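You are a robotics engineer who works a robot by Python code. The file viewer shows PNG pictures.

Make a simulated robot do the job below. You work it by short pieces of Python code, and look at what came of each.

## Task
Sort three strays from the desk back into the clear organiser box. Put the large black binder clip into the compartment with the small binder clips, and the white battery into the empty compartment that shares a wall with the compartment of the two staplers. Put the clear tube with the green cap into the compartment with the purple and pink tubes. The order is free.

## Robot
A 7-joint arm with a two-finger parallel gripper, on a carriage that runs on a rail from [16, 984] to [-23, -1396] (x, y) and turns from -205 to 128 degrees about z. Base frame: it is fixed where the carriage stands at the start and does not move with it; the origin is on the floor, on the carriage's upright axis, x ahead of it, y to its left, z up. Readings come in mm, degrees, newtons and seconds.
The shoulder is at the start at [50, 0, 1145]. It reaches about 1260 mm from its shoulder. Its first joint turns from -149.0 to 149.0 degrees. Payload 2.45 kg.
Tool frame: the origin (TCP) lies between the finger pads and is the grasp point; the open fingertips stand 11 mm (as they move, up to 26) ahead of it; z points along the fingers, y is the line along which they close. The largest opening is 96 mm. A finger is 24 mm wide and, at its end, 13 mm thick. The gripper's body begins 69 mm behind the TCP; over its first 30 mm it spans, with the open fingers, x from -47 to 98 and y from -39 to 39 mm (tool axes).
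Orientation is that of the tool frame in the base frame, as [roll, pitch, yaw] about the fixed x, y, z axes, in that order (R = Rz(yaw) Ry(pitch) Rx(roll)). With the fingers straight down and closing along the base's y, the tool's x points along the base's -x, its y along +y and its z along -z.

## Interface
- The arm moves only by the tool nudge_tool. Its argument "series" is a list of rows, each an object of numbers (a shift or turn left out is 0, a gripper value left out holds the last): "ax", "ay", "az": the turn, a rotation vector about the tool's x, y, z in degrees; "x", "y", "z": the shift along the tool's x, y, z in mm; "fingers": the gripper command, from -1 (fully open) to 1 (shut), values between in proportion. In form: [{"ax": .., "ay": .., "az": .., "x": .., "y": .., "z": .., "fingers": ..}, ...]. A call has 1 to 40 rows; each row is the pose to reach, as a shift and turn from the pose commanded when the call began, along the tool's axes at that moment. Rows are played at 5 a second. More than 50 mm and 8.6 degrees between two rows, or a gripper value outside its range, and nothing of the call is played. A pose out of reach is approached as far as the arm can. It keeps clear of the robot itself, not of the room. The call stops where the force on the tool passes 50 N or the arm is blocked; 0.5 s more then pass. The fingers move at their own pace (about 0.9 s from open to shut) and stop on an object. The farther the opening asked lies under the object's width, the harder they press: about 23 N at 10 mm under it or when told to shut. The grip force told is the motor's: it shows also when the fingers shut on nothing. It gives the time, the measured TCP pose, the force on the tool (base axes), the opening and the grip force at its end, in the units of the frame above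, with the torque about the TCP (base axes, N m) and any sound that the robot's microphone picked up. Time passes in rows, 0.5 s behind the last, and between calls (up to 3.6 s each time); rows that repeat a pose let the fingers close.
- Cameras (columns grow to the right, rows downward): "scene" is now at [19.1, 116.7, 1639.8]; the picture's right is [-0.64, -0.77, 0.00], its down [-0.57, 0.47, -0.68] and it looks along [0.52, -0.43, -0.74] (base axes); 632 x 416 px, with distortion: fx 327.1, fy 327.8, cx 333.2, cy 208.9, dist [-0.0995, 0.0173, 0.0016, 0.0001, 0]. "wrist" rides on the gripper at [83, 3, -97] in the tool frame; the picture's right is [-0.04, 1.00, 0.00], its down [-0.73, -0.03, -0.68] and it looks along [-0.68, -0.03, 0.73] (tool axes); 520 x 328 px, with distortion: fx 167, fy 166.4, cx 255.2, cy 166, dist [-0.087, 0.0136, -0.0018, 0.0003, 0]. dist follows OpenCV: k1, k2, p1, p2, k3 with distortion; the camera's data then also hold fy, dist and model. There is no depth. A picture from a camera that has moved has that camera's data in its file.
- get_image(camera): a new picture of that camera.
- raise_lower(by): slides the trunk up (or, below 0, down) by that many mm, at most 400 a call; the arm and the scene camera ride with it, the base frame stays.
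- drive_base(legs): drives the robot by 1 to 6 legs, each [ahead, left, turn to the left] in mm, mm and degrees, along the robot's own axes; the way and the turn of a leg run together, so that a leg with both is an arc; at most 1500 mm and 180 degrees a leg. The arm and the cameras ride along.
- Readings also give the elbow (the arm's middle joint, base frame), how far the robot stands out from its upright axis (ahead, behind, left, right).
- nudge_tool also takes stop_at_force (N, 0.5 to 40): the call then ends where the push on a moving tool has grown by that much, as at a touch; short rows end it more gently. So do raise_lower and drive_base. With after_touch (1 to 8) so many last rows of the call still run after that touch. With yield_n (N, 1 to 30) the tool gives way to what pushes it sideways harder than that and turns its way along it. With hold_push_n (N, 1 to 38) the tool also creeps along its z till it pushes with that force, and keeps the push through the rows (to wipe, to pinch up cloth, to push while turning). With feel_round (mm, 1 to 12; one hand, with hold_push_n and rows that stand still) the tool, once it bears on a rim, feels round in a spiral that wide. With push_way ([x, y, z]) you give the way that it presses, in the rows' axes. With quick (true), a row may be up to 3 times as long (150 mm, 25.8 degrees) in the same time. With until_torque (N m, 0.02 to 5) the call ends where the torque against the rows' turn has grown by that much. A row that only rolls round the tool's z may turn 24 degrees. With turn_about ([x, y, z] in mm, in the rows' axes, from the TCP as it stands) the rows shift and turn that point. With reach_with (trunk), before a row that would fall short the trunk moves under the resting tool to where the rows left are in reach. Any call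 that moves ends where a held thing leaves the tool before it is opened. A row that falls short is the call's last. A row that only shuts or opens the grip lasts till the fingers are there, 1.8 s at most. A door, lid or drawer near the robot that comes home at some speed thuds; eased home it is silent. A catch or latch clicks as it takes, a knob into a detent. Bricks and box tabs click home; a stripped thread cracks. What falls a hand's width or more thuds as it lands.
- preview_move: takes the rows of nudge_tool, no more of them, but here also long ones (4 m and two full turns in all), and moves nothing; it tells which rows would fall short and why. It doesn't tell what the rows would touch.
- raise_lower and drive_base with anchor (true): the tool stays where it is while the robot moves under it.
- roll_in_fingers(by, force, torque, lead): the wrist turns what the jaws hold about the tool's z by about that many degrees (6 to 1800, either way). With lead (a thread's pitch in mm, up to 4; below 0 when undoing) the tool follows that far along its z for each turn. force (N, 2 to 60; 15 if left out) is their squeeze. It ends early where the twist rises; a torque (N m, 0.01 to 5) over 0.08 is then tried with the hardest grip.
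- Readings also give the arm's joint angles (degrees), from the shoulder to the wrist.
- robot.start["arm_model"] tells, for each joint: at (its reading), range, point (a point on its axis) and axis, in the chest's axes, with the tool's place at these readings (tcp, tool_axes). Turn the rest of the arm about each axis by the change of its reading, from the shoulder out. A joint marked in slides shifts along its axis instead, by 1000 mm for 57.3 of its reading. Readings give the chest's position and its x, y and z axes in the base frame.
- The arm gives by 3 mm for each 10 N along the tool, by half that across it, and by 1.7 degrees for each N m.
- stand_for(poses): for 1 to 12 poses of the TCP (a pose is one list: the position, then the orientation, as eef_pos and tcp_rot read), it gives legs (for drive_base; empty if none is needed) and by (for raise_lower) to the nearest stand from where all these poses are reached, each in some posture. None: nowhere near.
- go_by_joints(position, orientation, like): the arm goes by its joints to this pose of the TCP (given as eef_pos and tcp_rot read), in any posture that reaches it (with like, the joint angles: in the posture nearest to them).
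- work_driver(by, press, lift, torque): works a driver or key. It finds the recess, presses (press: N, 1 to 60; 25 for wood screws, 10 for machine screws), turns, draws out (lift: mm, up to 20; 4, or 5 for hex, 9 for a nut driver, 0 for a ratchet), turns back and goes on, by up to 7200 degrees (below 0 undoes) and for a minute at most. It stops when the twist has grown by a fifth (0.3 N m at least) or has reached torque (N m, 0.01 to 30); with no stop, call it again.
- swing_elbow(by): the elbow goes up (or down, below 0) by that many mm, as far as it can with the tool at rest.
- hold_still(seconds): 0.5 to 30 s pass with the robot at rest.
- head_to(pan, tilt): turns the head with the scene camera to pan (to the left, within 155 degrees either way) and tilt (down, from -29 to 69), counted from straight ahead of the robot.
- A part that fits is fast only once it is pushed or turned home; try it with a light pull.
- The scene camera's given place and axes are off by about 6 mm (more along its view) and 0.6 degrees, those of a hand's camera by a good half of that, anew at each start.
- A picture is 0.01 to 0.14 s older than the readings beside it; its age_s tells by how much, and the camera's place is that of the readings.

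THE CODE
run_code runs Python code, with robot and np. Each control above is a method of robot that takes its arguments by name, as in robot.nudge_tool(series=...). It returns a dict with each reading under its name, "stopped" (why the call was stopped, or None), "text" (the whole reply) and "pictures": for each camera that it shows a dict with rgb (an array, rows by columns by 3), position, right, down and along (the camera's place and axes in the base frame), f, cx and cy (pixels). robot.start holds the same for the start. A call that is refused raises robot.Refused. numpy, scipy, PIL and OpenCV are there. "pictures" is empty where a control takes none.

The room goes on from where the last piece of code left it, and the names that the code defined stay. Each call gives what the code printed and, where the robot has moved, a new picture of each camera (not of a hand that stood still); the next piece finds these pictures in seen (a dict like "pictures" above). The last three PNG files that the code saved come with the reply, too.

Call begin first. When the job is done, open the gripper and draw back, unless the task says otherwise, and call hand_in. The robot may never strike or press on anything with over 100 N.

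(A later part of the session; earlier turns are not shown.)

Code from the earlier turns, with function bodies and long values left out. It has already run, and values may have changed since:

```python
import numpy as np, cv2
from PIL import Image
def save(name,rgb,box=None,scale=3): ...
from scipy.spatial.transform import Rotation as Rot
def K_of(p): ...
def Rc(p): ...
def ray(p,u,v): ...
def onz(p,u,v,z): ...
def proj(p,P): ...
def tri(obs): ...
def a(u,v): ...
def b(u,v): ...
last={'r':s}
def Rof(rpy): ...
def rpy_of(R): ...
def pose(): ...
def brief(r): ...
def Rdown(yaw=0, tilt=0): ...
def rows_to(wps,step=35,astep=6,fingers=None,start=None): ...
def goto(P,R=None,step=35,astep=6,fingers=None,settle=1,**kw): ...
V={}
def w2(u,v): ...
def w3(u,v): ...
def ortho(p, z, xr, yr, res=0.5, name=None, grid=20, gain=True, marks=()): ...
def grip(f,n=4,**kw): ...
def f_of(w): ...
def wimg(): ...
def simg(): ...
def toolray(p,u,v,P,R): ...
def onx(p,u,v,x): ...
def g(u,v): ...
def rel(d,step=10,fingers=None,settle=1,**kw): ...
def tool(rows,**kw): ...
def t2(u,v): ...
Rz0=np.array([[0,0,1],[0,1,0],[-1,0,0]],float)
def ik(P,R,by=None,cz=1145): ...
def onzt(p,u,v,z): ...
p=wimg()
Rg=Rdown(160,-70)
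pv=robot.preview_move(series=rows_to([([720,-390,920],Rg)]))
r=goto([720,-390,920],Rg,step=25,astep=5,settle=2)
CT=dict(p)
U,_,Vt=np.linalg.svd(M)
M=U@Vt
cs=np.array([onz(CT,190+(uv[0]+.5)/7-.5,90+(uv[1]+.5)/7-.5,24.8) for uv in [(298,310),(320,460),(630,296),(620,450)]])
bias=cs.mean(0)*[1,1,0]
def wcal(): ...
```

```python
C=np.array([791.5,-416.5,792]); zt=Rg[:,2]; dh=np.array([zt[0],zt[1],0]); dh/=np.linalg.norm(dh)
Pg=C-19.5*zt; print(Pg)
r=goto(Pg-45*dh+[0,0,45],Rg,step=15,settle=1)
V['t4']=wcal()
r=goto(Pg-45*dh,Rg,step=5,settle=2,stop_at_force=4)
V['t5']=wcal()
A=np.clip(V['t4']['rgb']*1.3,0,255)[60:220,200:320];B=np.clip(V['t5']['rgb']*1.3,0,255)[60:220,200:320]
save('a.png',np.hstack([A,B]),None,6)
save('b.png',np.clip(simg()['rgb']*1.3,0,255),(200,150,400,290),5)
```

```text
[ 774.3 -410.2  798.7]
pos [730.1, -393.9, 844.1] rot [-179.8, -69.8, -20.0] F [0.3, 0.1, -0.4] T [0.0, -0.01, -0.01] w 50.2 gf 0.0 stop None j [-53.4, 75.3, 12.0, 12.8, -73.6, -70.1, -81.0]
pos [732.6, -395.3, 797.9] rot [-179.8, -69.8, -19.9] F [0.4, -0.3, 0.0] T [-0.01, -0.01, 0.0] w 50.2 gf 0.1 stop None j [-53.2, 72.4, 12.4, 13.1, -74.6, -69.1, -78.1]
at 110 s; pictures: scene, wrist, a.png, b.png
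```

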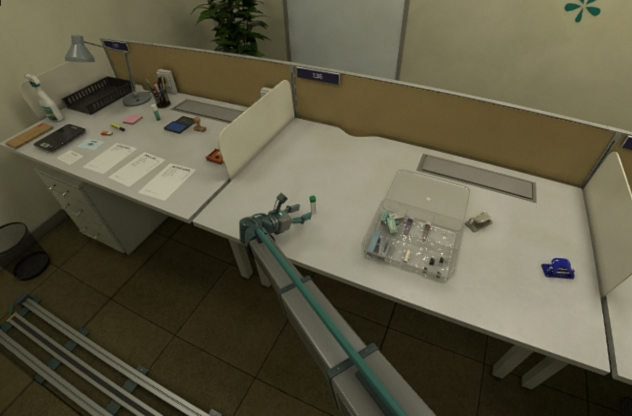

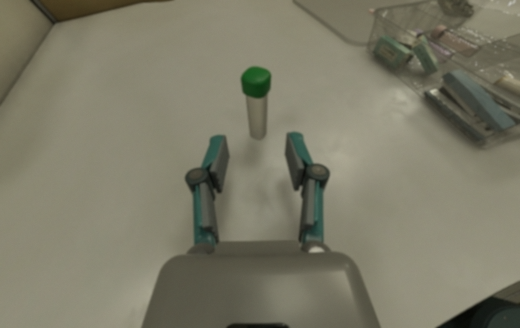

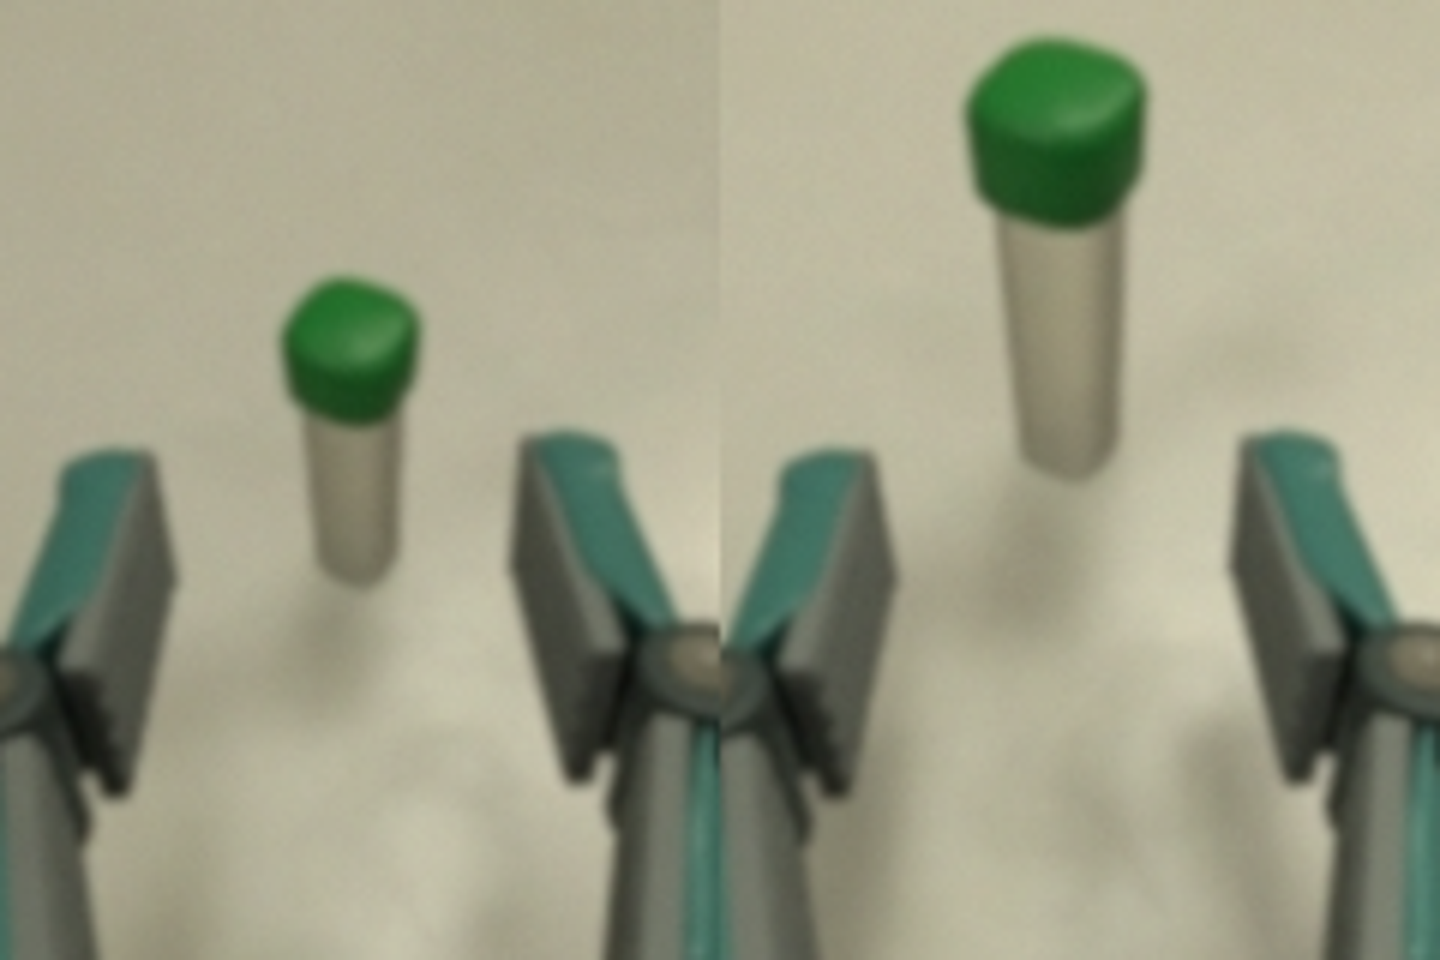

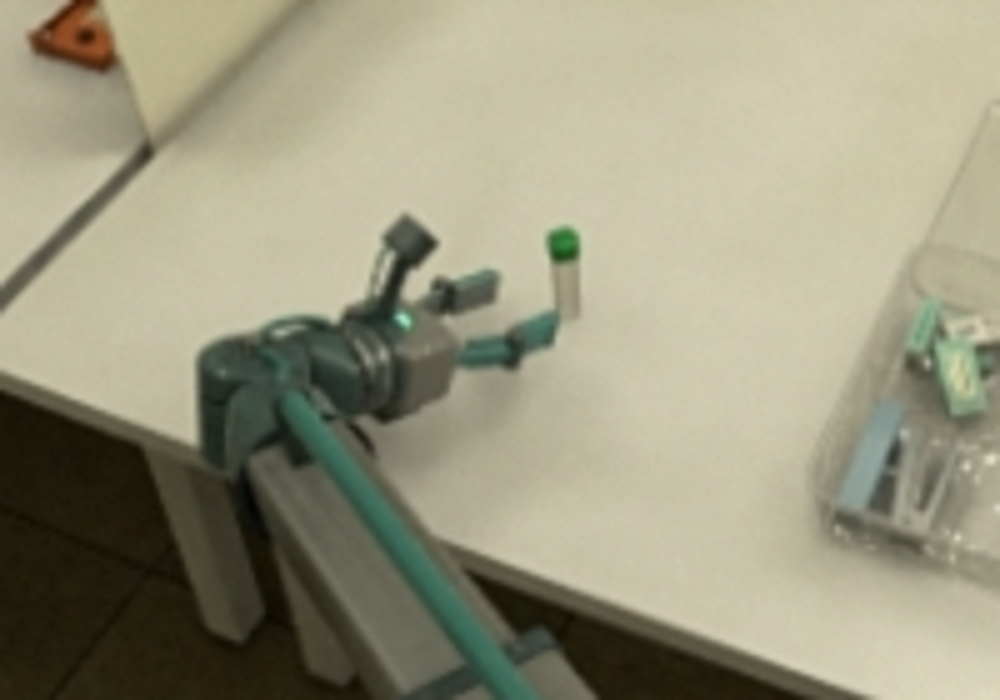

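```python
def t4(u,v): return (V['t4'],200+(u+.5)/6-.5,60+(v+.5)/6-.5)
def t5(u,v): return (V['t5'],200+(u-720+.5)/6-.5,60+(v+.5)/6-.5)
print('cap top',tri([t4(351,325),t5(1056,92)]))
print('cap near low corner',tri([t4(358,426),t5(1067,229)]))
print('near bottom',onz(*t4(360,588),750),onz(*t5(1074,482),750))
ims=[ortho(V[k],826,(765,820),(-445,-390),0.1,None,grid=10) for k in('t3','t4','t5')]
Image.fromarray(np.hstack(ims)).save('a.png')
```

```text
cap top (array([ 791.2, -418.2,  829.6]), [0.3, 0.3])
cap near low corner (array([ 779.5, -414.8,  817. ]), [0.2, 0.2])
near bottom [ 784.4 -416.2  750. ] [ 785.  -416.2  750. ]
at 110 s; pictures: a.png
```

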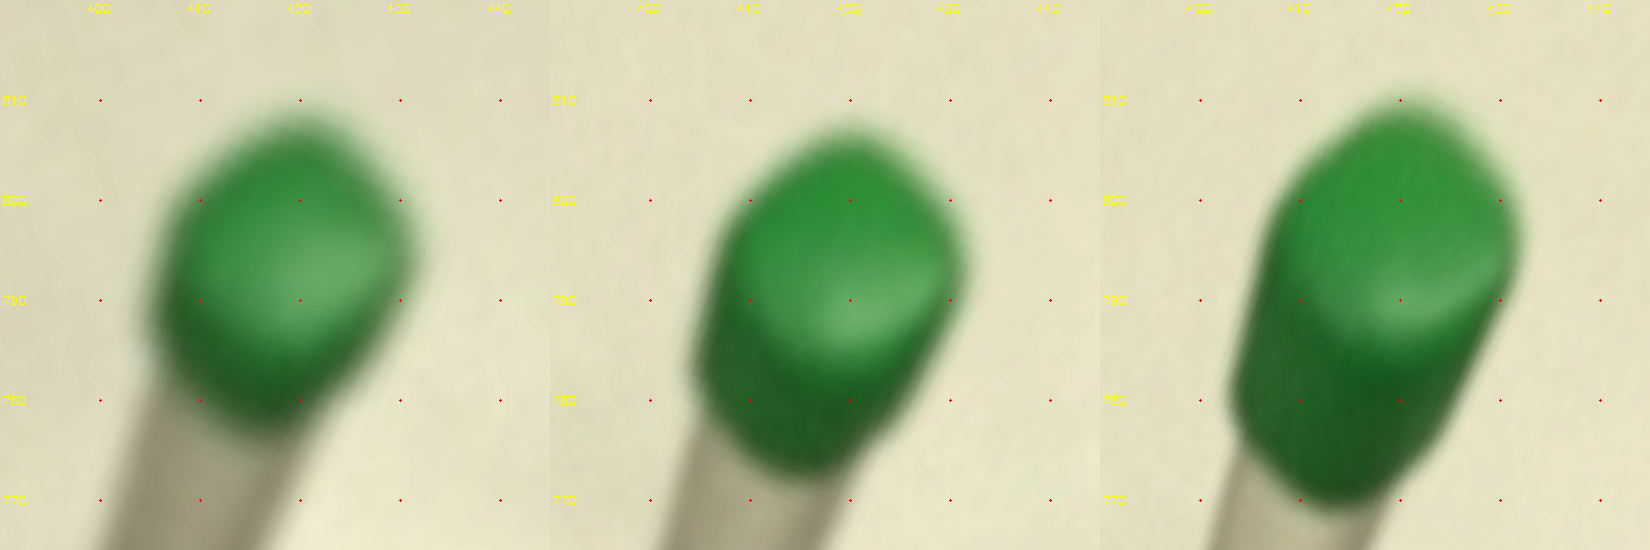

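```python
Rg=Rdown(134,-70)
C=np.array([792.5,-418.5,792]); zt=Rg[:,2]; dh=np.array([zt[0],zt[1],0]); dh/=np.linalg.norm(dh)
Pg=C-19.5*zt; print(Pg,ik(Pg,Rg),ik(Pg-45*dh,Rg))
print(robot.preview_move(series=rows_to([(Pg-50*dh+[0,0,30],Rg),(Pg-45*dh,Rg),(Pg,Rg)]))['text'])
r=rel([-8,3,30],step=10)
r=goto(Pg-50*dh+[0,0,30],Rg,step=6,astep=3,settle=1)
r=goto(Pg-40*dh,Rg,step=5,settle=2,stop_at_force=4)
V['t6']=wcal()
save('a.png',np.clip(V['t6']['rgb']*1.3,0,255),(190,50,330,200),6)
ortho(V['t6'],831,(765,820),(-445,-390),0.1,'b.png',grid=10);
```

```text
[ 779.8 -405.3  798.7] (array([ -50.6,   74.4, 1009.6,  -68.7,  -91.5,  -72.8]), array([ 638.4, -258.9,  872.8])) (array([ -53.2,   74.5, 1016.2,  -68. ,  -93.9,  -71.9]), array([ 607.1, -226.5,  872.8]))
every row is in reach
pos [723.6, -393.6, 826.1] rot [-179.8, -69.9, -19.9] F [0.0, -0.2, -0.9] T [0.02, 0.0, 0.02] w 50.2 gf 0.1 stop None j [-53.8, 74.2, 12.0, 12.8, -73.8, -70.1, -79.8]
pos [745.4, -368.8, 829.7] rot [179.9, -70.0, -46.1] F [0.3, 0.2, 0.4] T [-0.04, 0.01, -0.02] w 50.2 gf 0.1 stop None j [-53.9, 76.3, 15.5, 16.3, -67.9, -95.2, -73.4]
pos [751.6, -376.7, 798.1] rot [179.9, -70.0, -46.1] F [0.6, 0.6, 0.3] T [0.0, -0.02, 0.0] w 50.2 gf 0.0 stop None j [-53.3, 74.5, 15.7, 16.4, -68.0, -94.0, -72.0]
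at 116 s; pictures: scene, wrist, a.png, b.png
```

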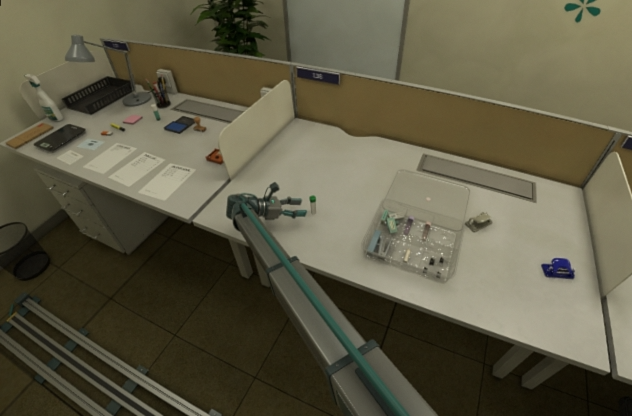

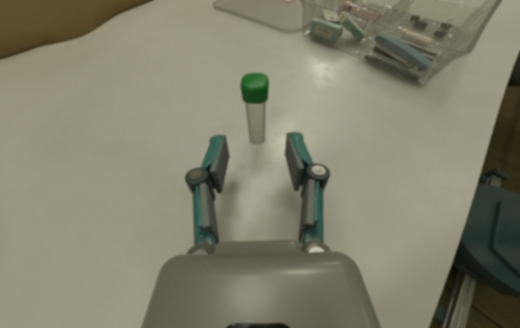

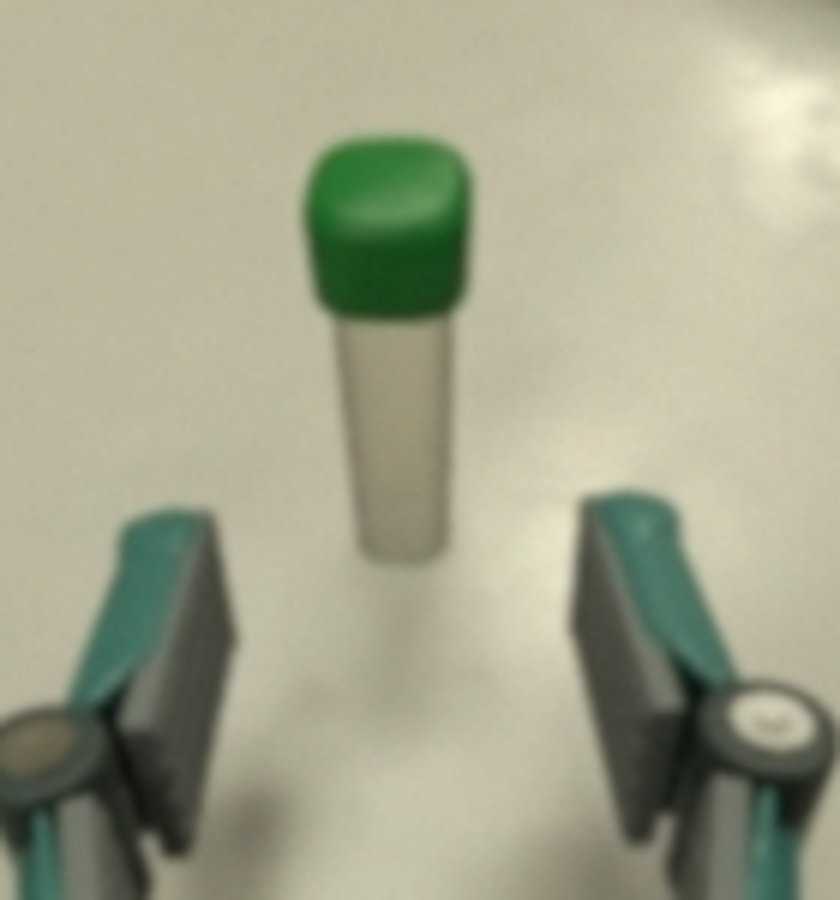

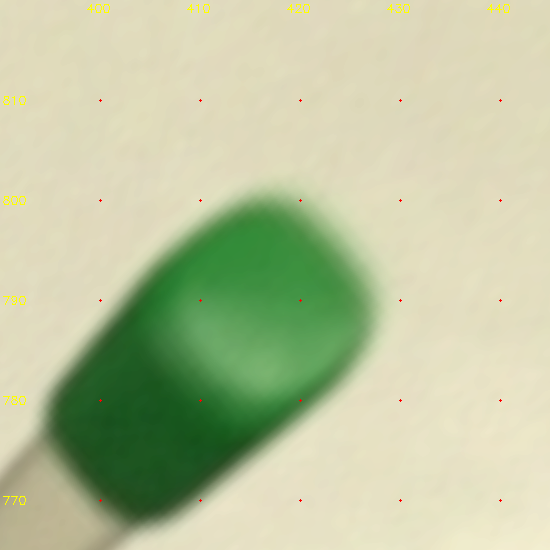

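```python
def t6(u,v): return (V['t6'],190+(u+.5)/6-.5,50+(v+.5)/6-.5)
nb=onz(*t6(403,563),750); L=onz(*t6(359,548),750); Rr=onz(*t6(448,546),750)
wd=np.linalg.norm(L-Rr); print(nb,wd)
ctr=nb+dh*wd/2; print('centre',ctr)
C=np.array([ctr[0],ctr[1],793]); Pg=C-19.0*zt; print(Pg)
r=goto(Pg,Rg,step=3,settle=2,stop_at_force=3,fingers=f_of(44))
V['t7']=wcal()
save('a.png',np.clip(V['t7']['rgb']*1.3,0,255),(190,70,330,220),6)
```

```text
[ 787.6 -414.   750. ] 17.632822847563997
centre [ 793.7 -420.4  750. ]
[ 781.3 -407.5  799.5]
pos [782.3, -406.7, 799.4] rot [179.8, -70.0, -46.1] F [0.3, -0.4, -0.4] T [0.03, -0.01, -0.02] w 44.0 gf 0.1 stop None j [-50.8, 74.5, 15.5, 16.2, -68.7, -91.7, -72.8]
at 120 s; pictures: scene, wrist, a.png
```

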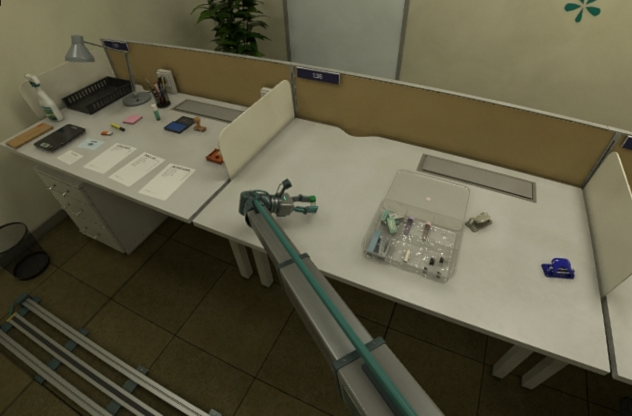

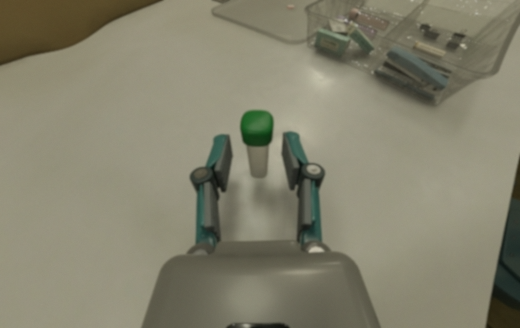

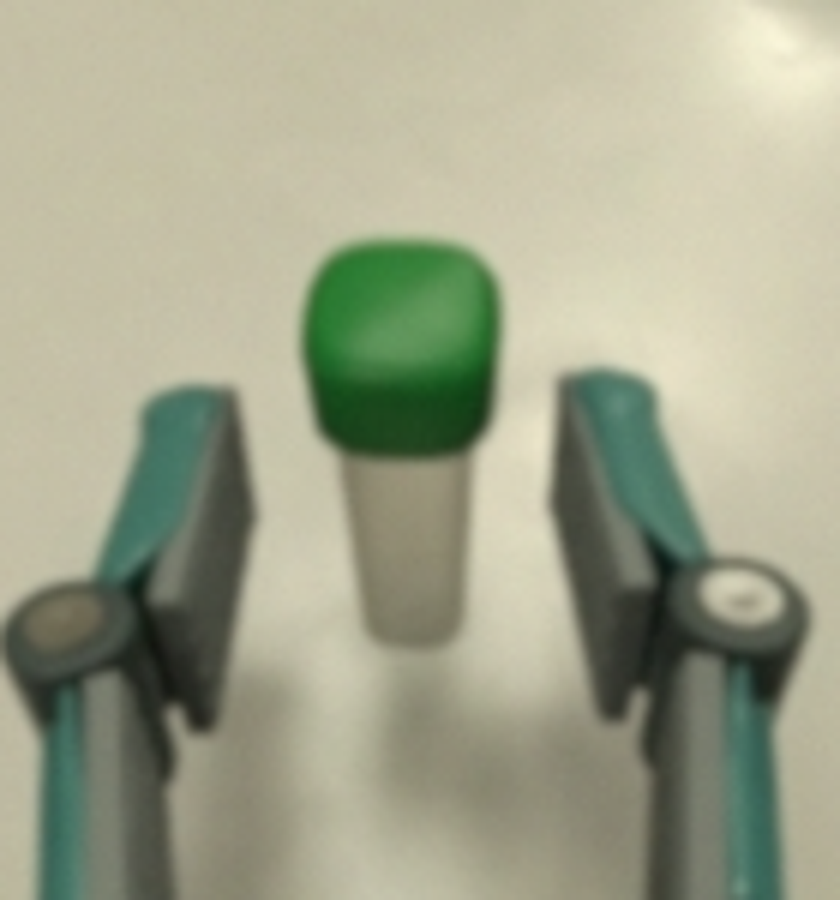

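```python
def t7(u,v): return (V['t7'],190+(u+.5)/6-.5,70+(v+.5)/6-.5)
nb=onz(*t7(412,648),750); ctr=nb+dh*8.5; P,R=pose()
print(ctr,'in tool',R.T@(np.array([ctr[0],ctr[1],793])-P))
r=tool([dict(fingers=f_of(w)) for w in (38,32,27,24,21,19,17,15,12,9,8,8,8)])
A=np.clip(wimg()['rgb']*1.3,0,255)[70:220,190:330]
r=rel([0,0,25],step=5)
B=np.clip(wimg()['rgb']*1.3,0,255)[70:220,190:330]
save('a.png',np.hstack([A,B]),None,5)
```

```text
[ 793.6 -419.5  750. ] in tool [-0.2  0.6 18.2]
pos [782.3, -406.7, 799.3] rot [-180.0, -70.0, -45.6] F [0.8, 0.1, -0.6] T [0.0, 0.01, 0.04] w 18.6 gf 21.1 stop None j [-50.9, 74.5, 15.5, 16.2, -68.8, -91.3, -73.0]
pos [781.7, -407.7, 825.4] rot [179.9, -70.0, -45.5] F [-0.6, -0.5, 0.3] T [0.01, 0.0, -0.01] w 18.6 gf 20.8 stop None j [-50.8, 75.8, 15.2, 16.0, -68.8, -91.8, -74.3]
at 124 s; pictures: scene, wrist, a.png
```

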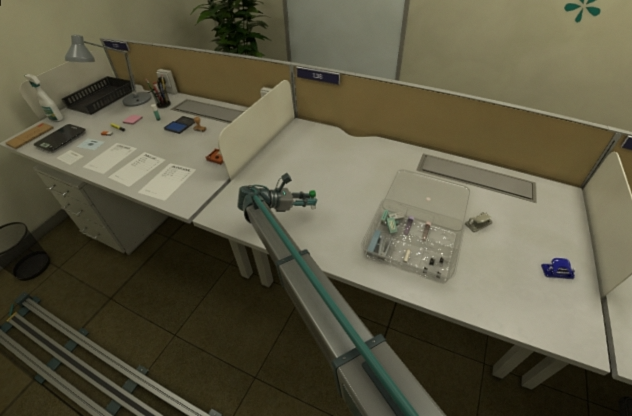

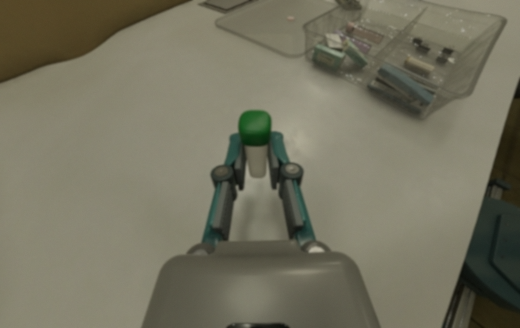

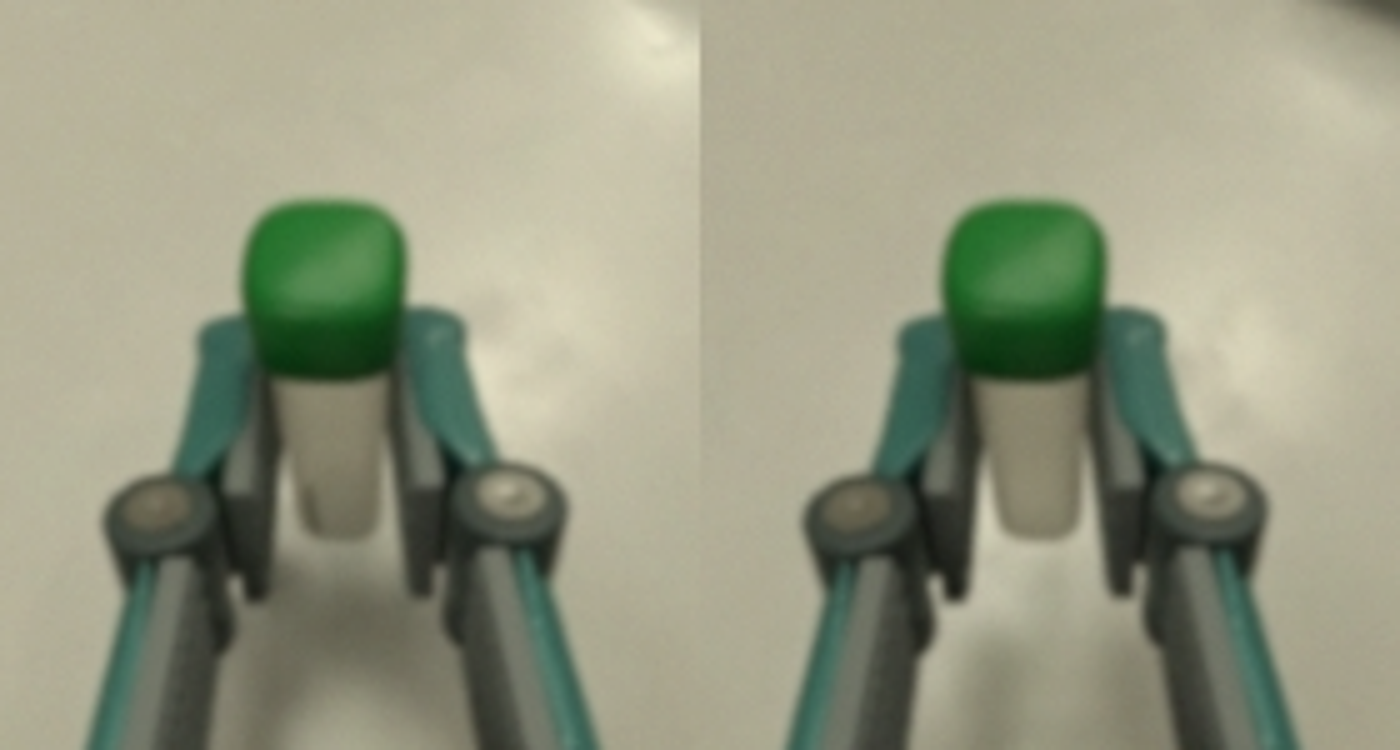

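```python
Rp=Rdown(180,19)
Cp=np.array([843,-799.5,763.]); Pp=Cp-18.2*Rp[:,2]; print(Pp,ik(Pp,Rp),ik(Pp+[0,0,120],Rp))
wps=[(pose()[0]+[0,0,100],None),([800,-560,950],Rdown(158,-25)),(Pp+[0,0,130],Rp)]
print(robot.preview_move(series=rows_to(wps))['text'])
r=rel([0,0,100],step=20)
r=goto(*wps[1],step=20,astep=4,settle=0)
r=goto(*wps[2],step=20,astep=4,settle=2)
r=brief(robot.head_to(pan=8,tilt=48))
r=goto(Pp+[0,0,80],Rp,step=10,settle=2,stop_at_force=4)
V['t8']=wcal()
save('a.png',np.clip(V['t8']['rgb']*1.3,0,255),(150,40,370,220),5)
save('b.png',np.clip(simg()['rgb']*1.3,0,255),(230,110,430,270),5)
```

```text
[ 848.9 -799.5  780.2] (array([ -13.1,   80.1,  927.1,    4.6,  -98.5, -166.1]), array([ 919.4, -799.5,  985. ])) (array([ -13.1,   87.5,  914.1,    4.7, -105.9, -165.5]), array([ 919.4, -799.5, 1105. ]))
every row is in reach
pos [781.2, -408.2, 926.1] rot [179.9, -70.0, -45.5] F [-0.1, 0.0, -0.1] T [0.01, -0.01, 0.0] w 18.6 gf 21.2 stop None j [-50.8, 81.5, 14.7, 15.4, -69.1, -93.8, -79.6]
pos [800.6, -559.7, 949.0] rot [-179.9, -25.2, -22.3] F [1.0, -0.2, -0.2] T [0.01, -0.02, 0.02] w 18.6 gf 21.0 stop None j [-35.6, 90.0, 10.7, 11.4, -21.9, -77.2, -118.9]
pos [846.1, -800.6, 910.4] rot [179.7, 18.8, -0.3] F [0.0, -0.8, 0.2] T [0.02, 0.0, 0.05] w 18.6 gf 20.9 stop None j [-13.7, 88.1, 12.6, 13.3, 4.6, -106.5, -164.9]
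pos [846.3, -800.9, 910.3] rot [179.7, 18.8, -0.3] F [-0.6, 0.6, -0.1] T [-0.02, -0.01, 0.0] w 18.6 gf 21.2 stop None j [-13.7, 88.1, 12.6, 13.3, 4.6, -106.5, -164.8]
pos [850.4, -798.9, 860.0] rot [-179.8, 18.9, -0.1] F [-1.3, 1.0, -0.2] T [0.01, 0.0, 0.01] w 18.6 gf 21.2 stop None j [-13.6, 85.0, 12.8, 13.4, 5.0, -103.4, -165.2]
at 136 s; pictures: scene, wrist, a.png, b.png
```

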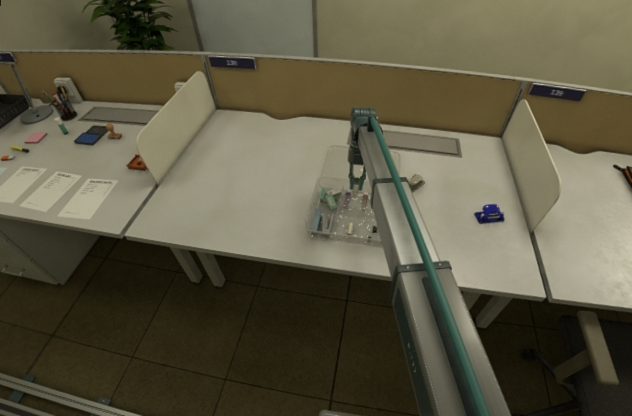

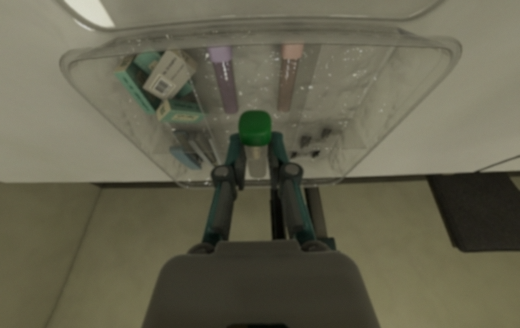

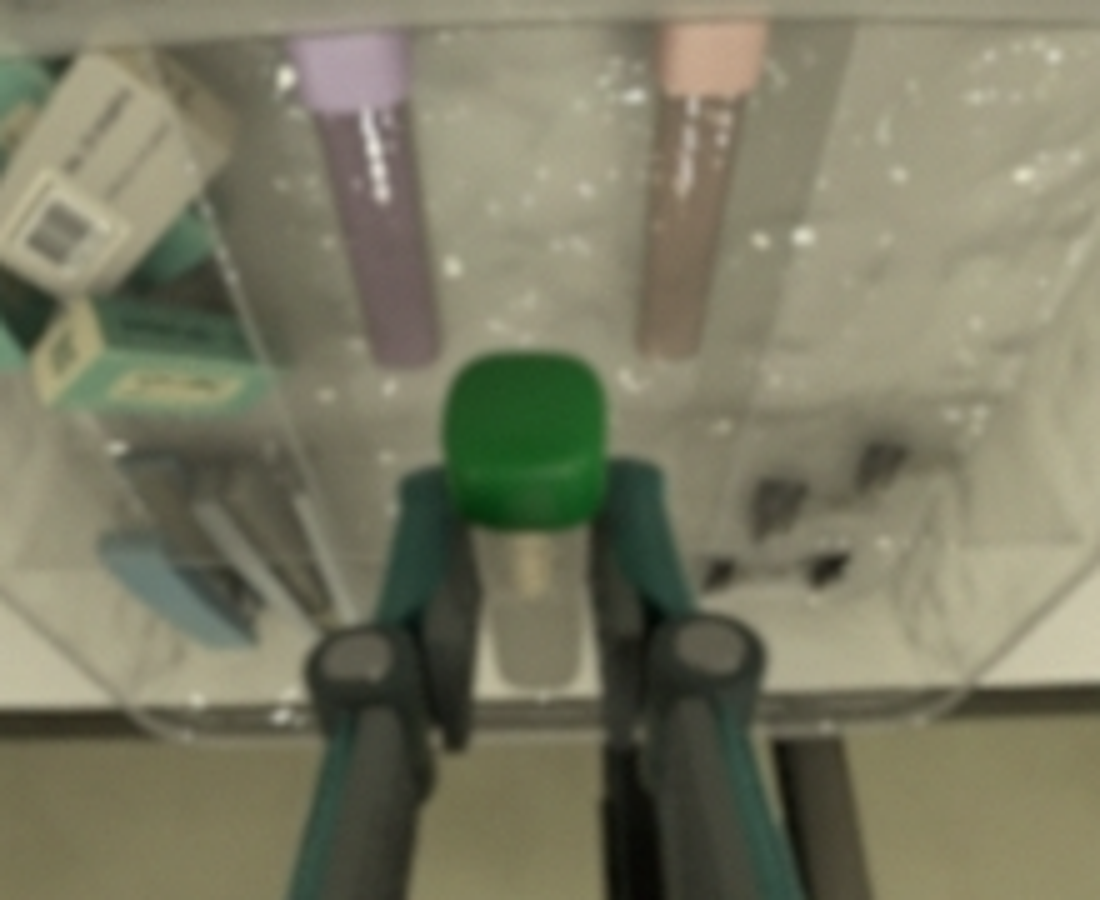

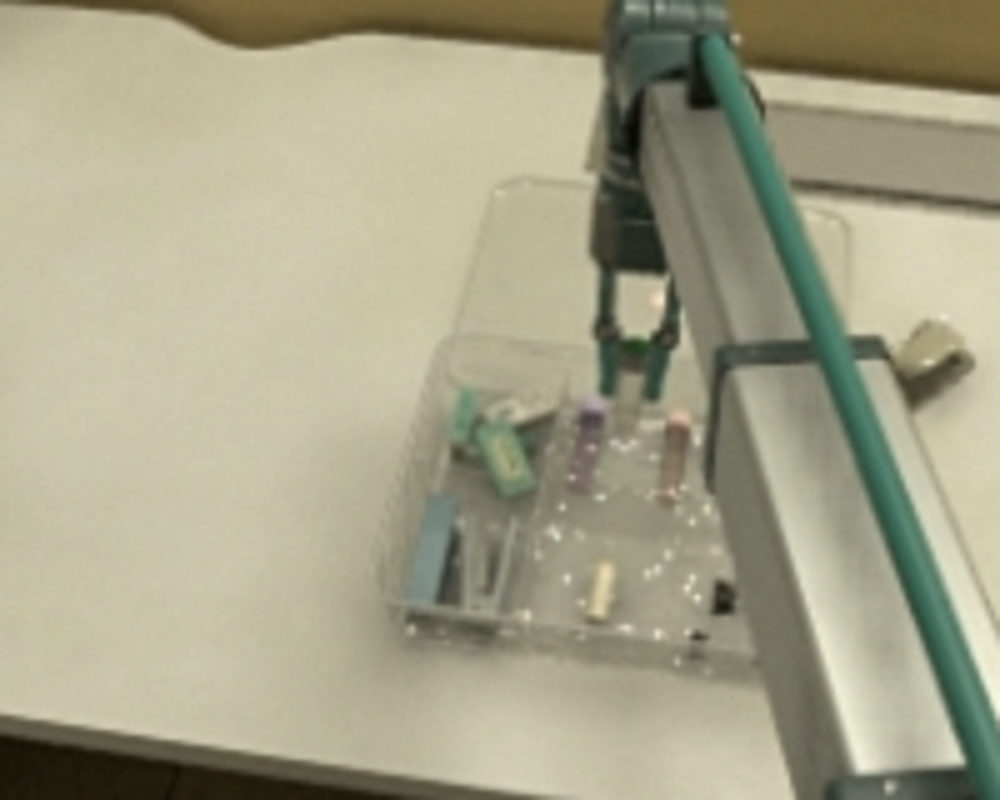

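```python
A=ortho(V['t8'],766,(770,910),(-860,-740),0.2,None,grid=10,marks=[(843,pose()[0][1])])
r=rel([0,0,808-pose()[0][2]],step=5,settle=2,stop_at_force=3)
V['t9']=wcal()
B=ortho(V['t9'],766,(770,910),(-860,-740),0.2,None,grid=10,marks=[(843,pose()[0][1])])
Image.fromarray(np.hstack([A,B])).save('b.png')
save('a.png',np.clip(V['t9']['rgb']*1.3,0,255),(170,60,350,210),6)
```

```text
pos [849.6, -798.6, 809.4] rot [-179.8, 18.9, -0.1] F [0.0, 0.0, 0.1] T [-0.01, 0.03, -0.03] w 18.6 gf 21.1 stop None j [-13.7, 81.8, 13.0, 13.6, 4.9, -100.2, -165.4]
at 139 s; pictures: scene, wrist, b.png, a.png
```

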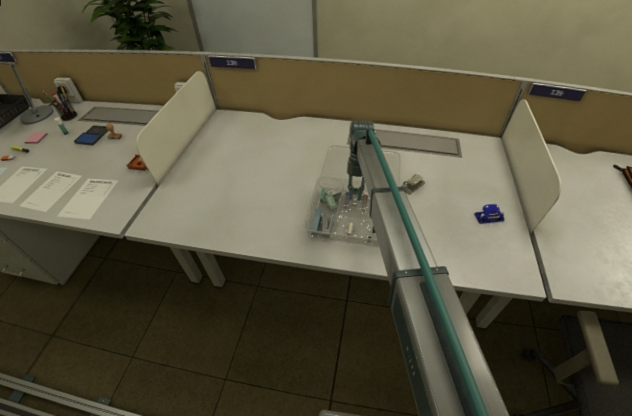

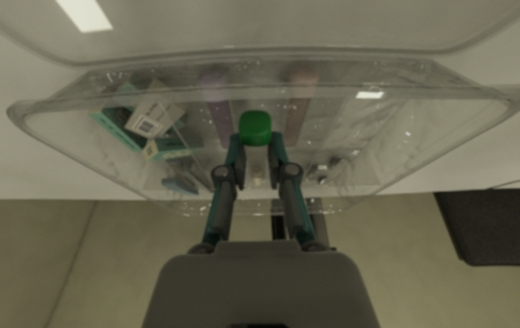

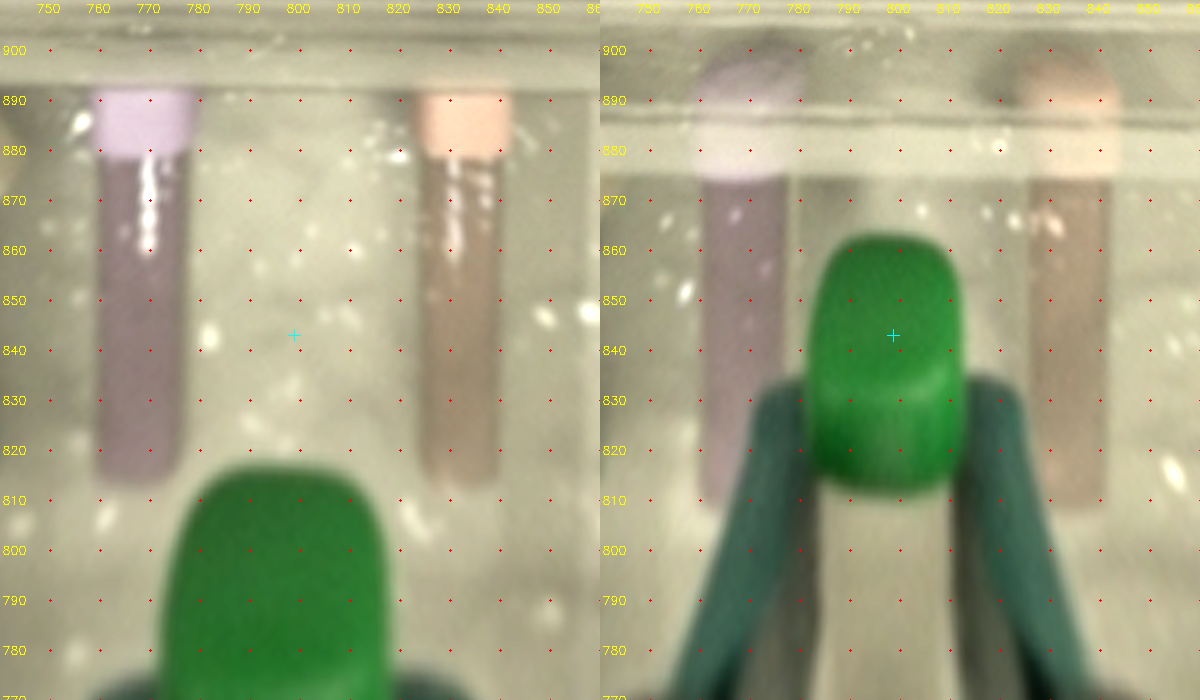

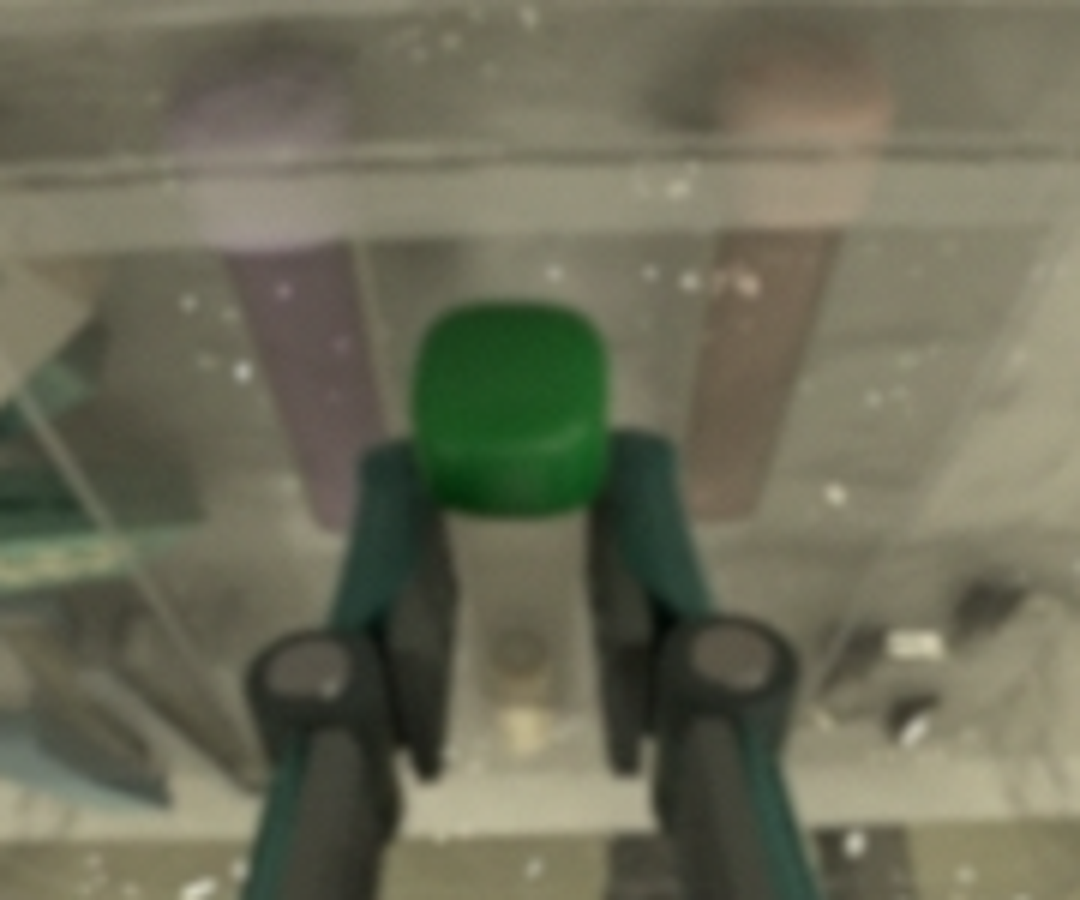

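```python
r=rel([0,-2.5,-7],step=1.5,settle=2,stop_at_force=2.5)
V['t10']=wcal()
B=ortho(V['t10'],768,(770,910),(-860,-740),0.16,'b.png',grid=10,marks=[(843,pose()[0][1])])
save('a.png',np.clip(V['t10']['rgb']*1.3,0,255),(170,60,350,210),6)
```

```text
pos [848.4, -799.3, 802.3] rot [-179.8, 18.9, -0.1] F [-0.9, -0.7, 0.3] T [-0.01, -0.01, 0.0] w 18.6 gf 21.2 stop None j [-13.5, 81.4, 13.0, 13.6, 4.9, -99.8, -165.6]
at 140 s; pictures: scene, wrist, b.png, a.png
```

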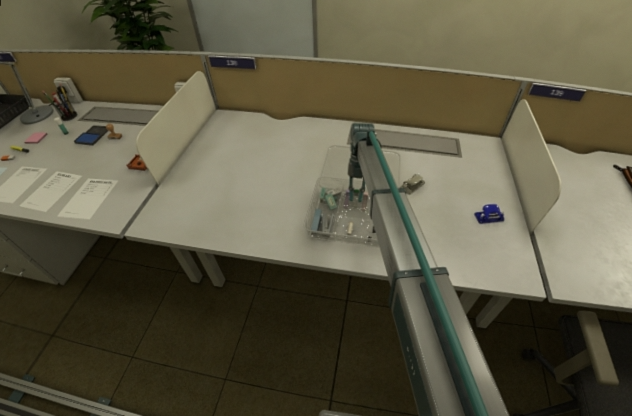

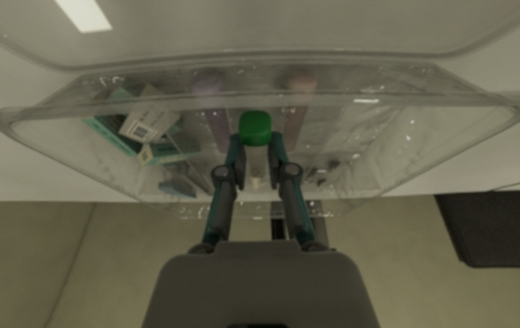

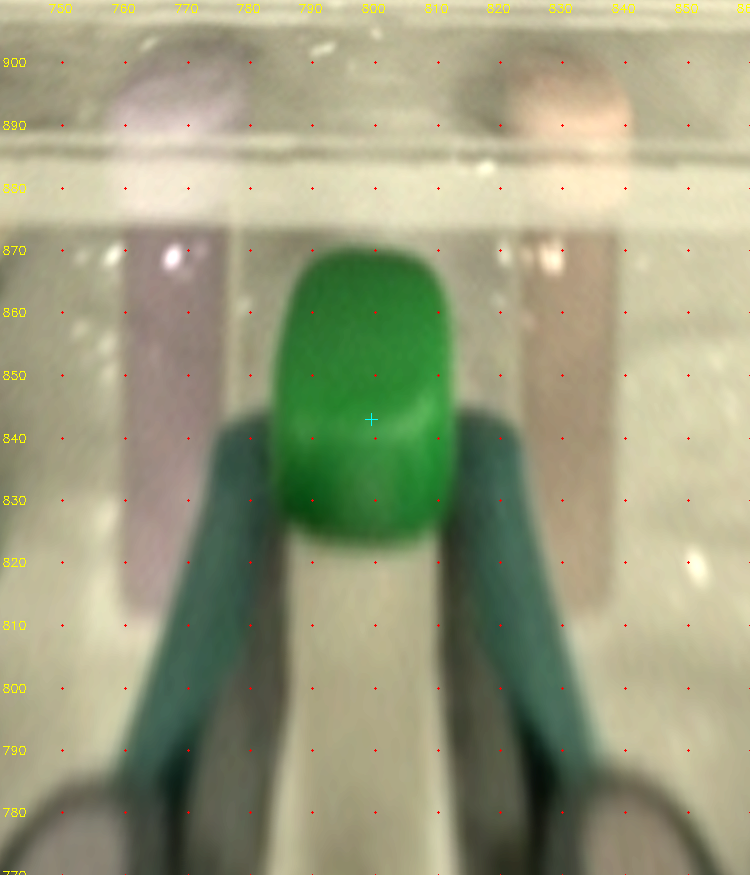

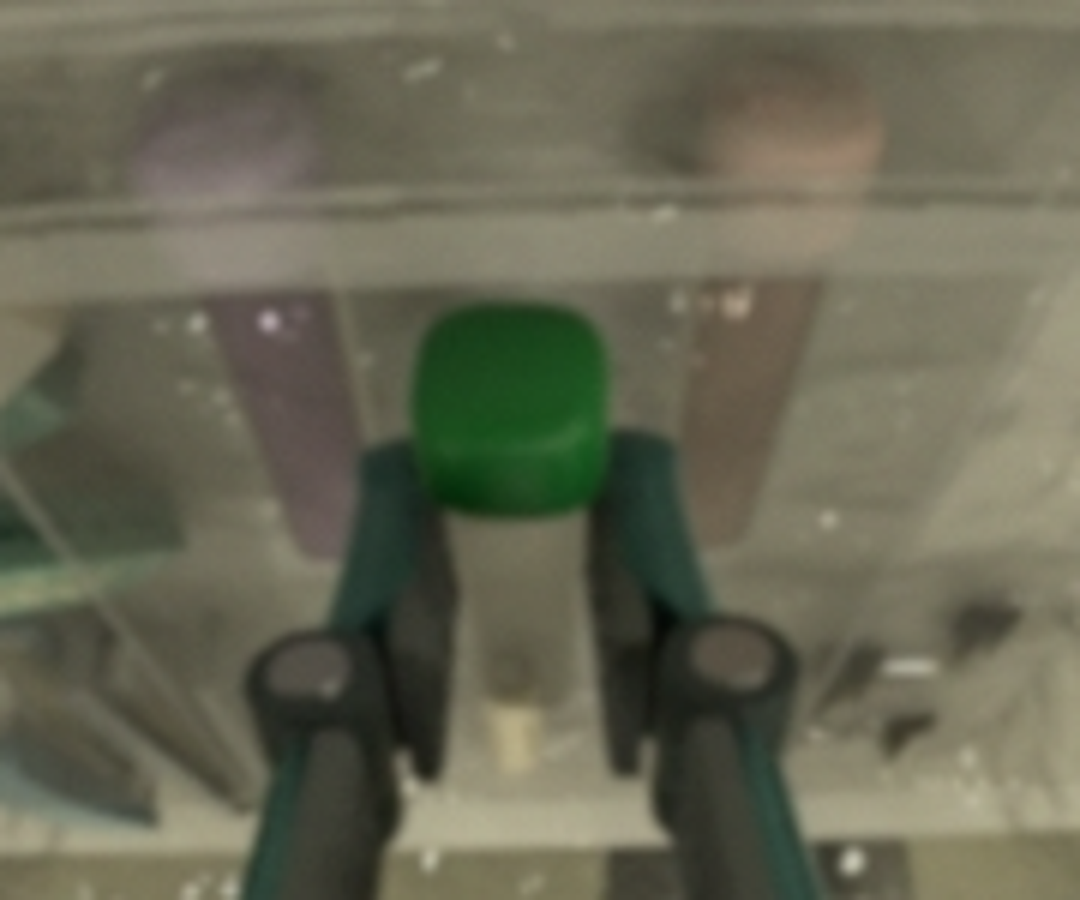

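```python
r=rel([0,0,-11],step=1.0,settle=2,stop_at_force=2.5)
A=np.clip(wimg()['rgb']*1.3,0,255)[70:210,190:330]
if r['stopped'] is None:
    r=rel([0,0,-14],step=0.8,settle=2,stop_at_force=2.5)
B=np.clip(wimg()['rgb']*1.3,0,255)[70:210,190:330]
save('a.png',np.hstack([A,B]),None,5)
```

```text
pos [850.1, -797.8, 789.9] rot [-179.8, 18.9, -0.1] F [-0.3, 0.5, -0.4] T [0.03, 0.0, 0.01] w 18.6 gf 21.3 stop None j [-13.6, 80.7, 13.1, 13.7, 4.9, -99.0, -165.6]
pos [849.2, -800.1, 781.3] rot [-179.8, 18.9, -0.1] F [-0.3, -0.6, 1.4] T [-0.03, 0.0, 0.02] w 18.6 gf 21.2 stop stopped in row 16: the force on the tool changed by as much as was asked; the commanded pose now lies on the row's line, as far along as the tool got j [-13.5, 80.2, 13.1, 13.7, 4.8, -98.5, -165.7]
at 147 s; pictures: scene, wrist, a.png
```

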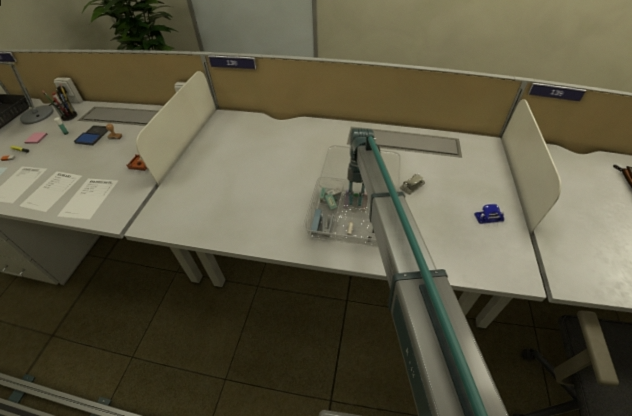

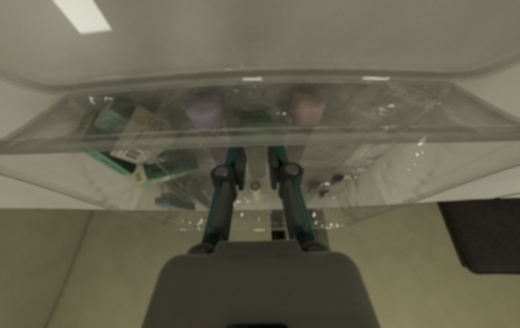

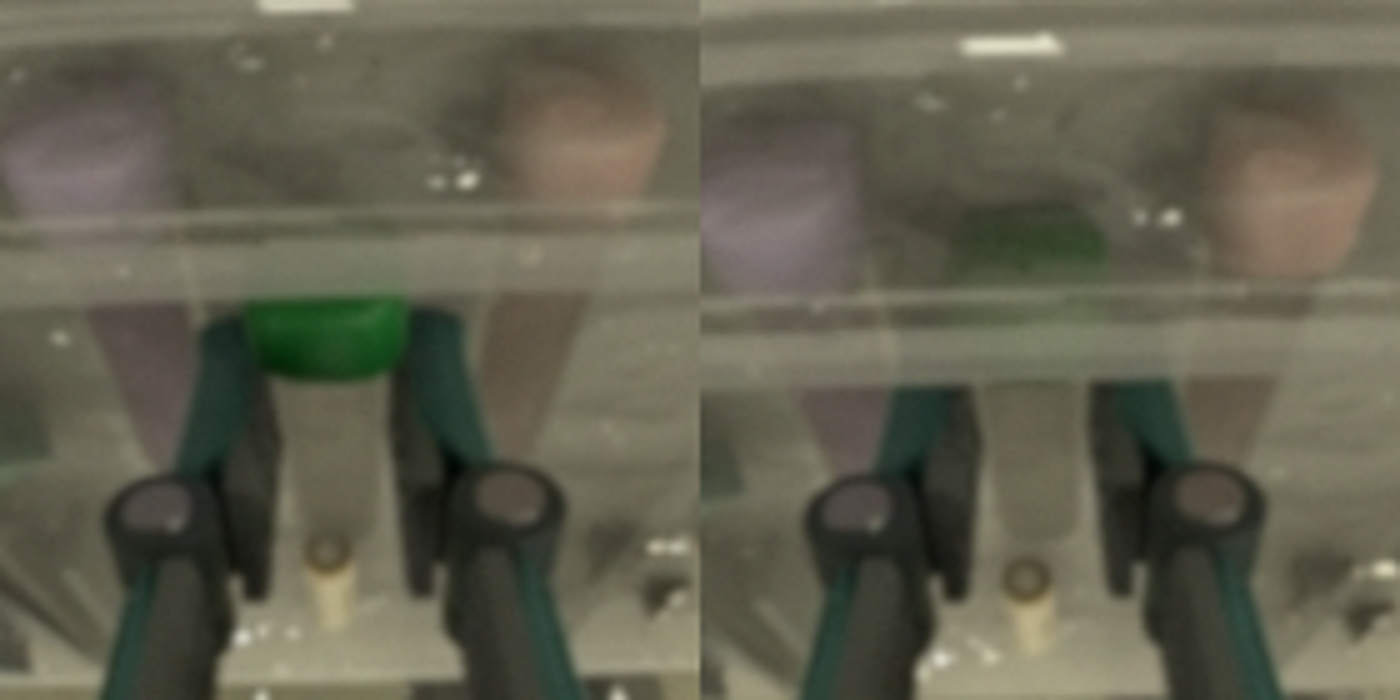

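```python
r=tool([dict(fingers=f_of(23))]*5)
r=rel([0,0,8],step=1.5,settle=1,stop_at_force=3)
A=np.clip(wimg()['rgb']*1.3,0,255)[70:210,190:330]
r=rel([0,0,22],step=3,settle=1,stop_at_force=3)
B=np.clip(wimg()['rgb']*1.3,0,255)[70:210,190:330]
save('a.png',np.hstack([A,B]),None,5)
```

```text
pos [849.2, -800.1, 781.5] rot [-179.9, 19.3, 0.2] F [1.0, 0.5, 0.1] T [0.02, -0.01, 0.0] w 22.6 gf 0.1 stop None j [-13.6, 80.2, 13.2, 13.8, 4.8, -98.9, -166.0]
pos [849.3, -800.4, 790.8] rot [-179.9, 19.3, 0.2] F [0.4, -0.4, -0.3] T [-0.01, -0.04, 0.02] w 22.6 gf 0.1 stop None j [-13.5, 80.7, 13.1, 13.7, 4.8, -99.4, -166.0]
pos [848.7, -799.9, 813.3] rot [-179.9, 19.3, 0.2] F [-0.3, -0.2, 0.0] T [-0.01, 0.02, -0.04] w 22.6 gf 0.0 stop None j [-13.5, 82.0, 13.0, 13.6, 4.8, -100.8, -165.9]
at 152 s; pictures: scene, wrist, a.png
```

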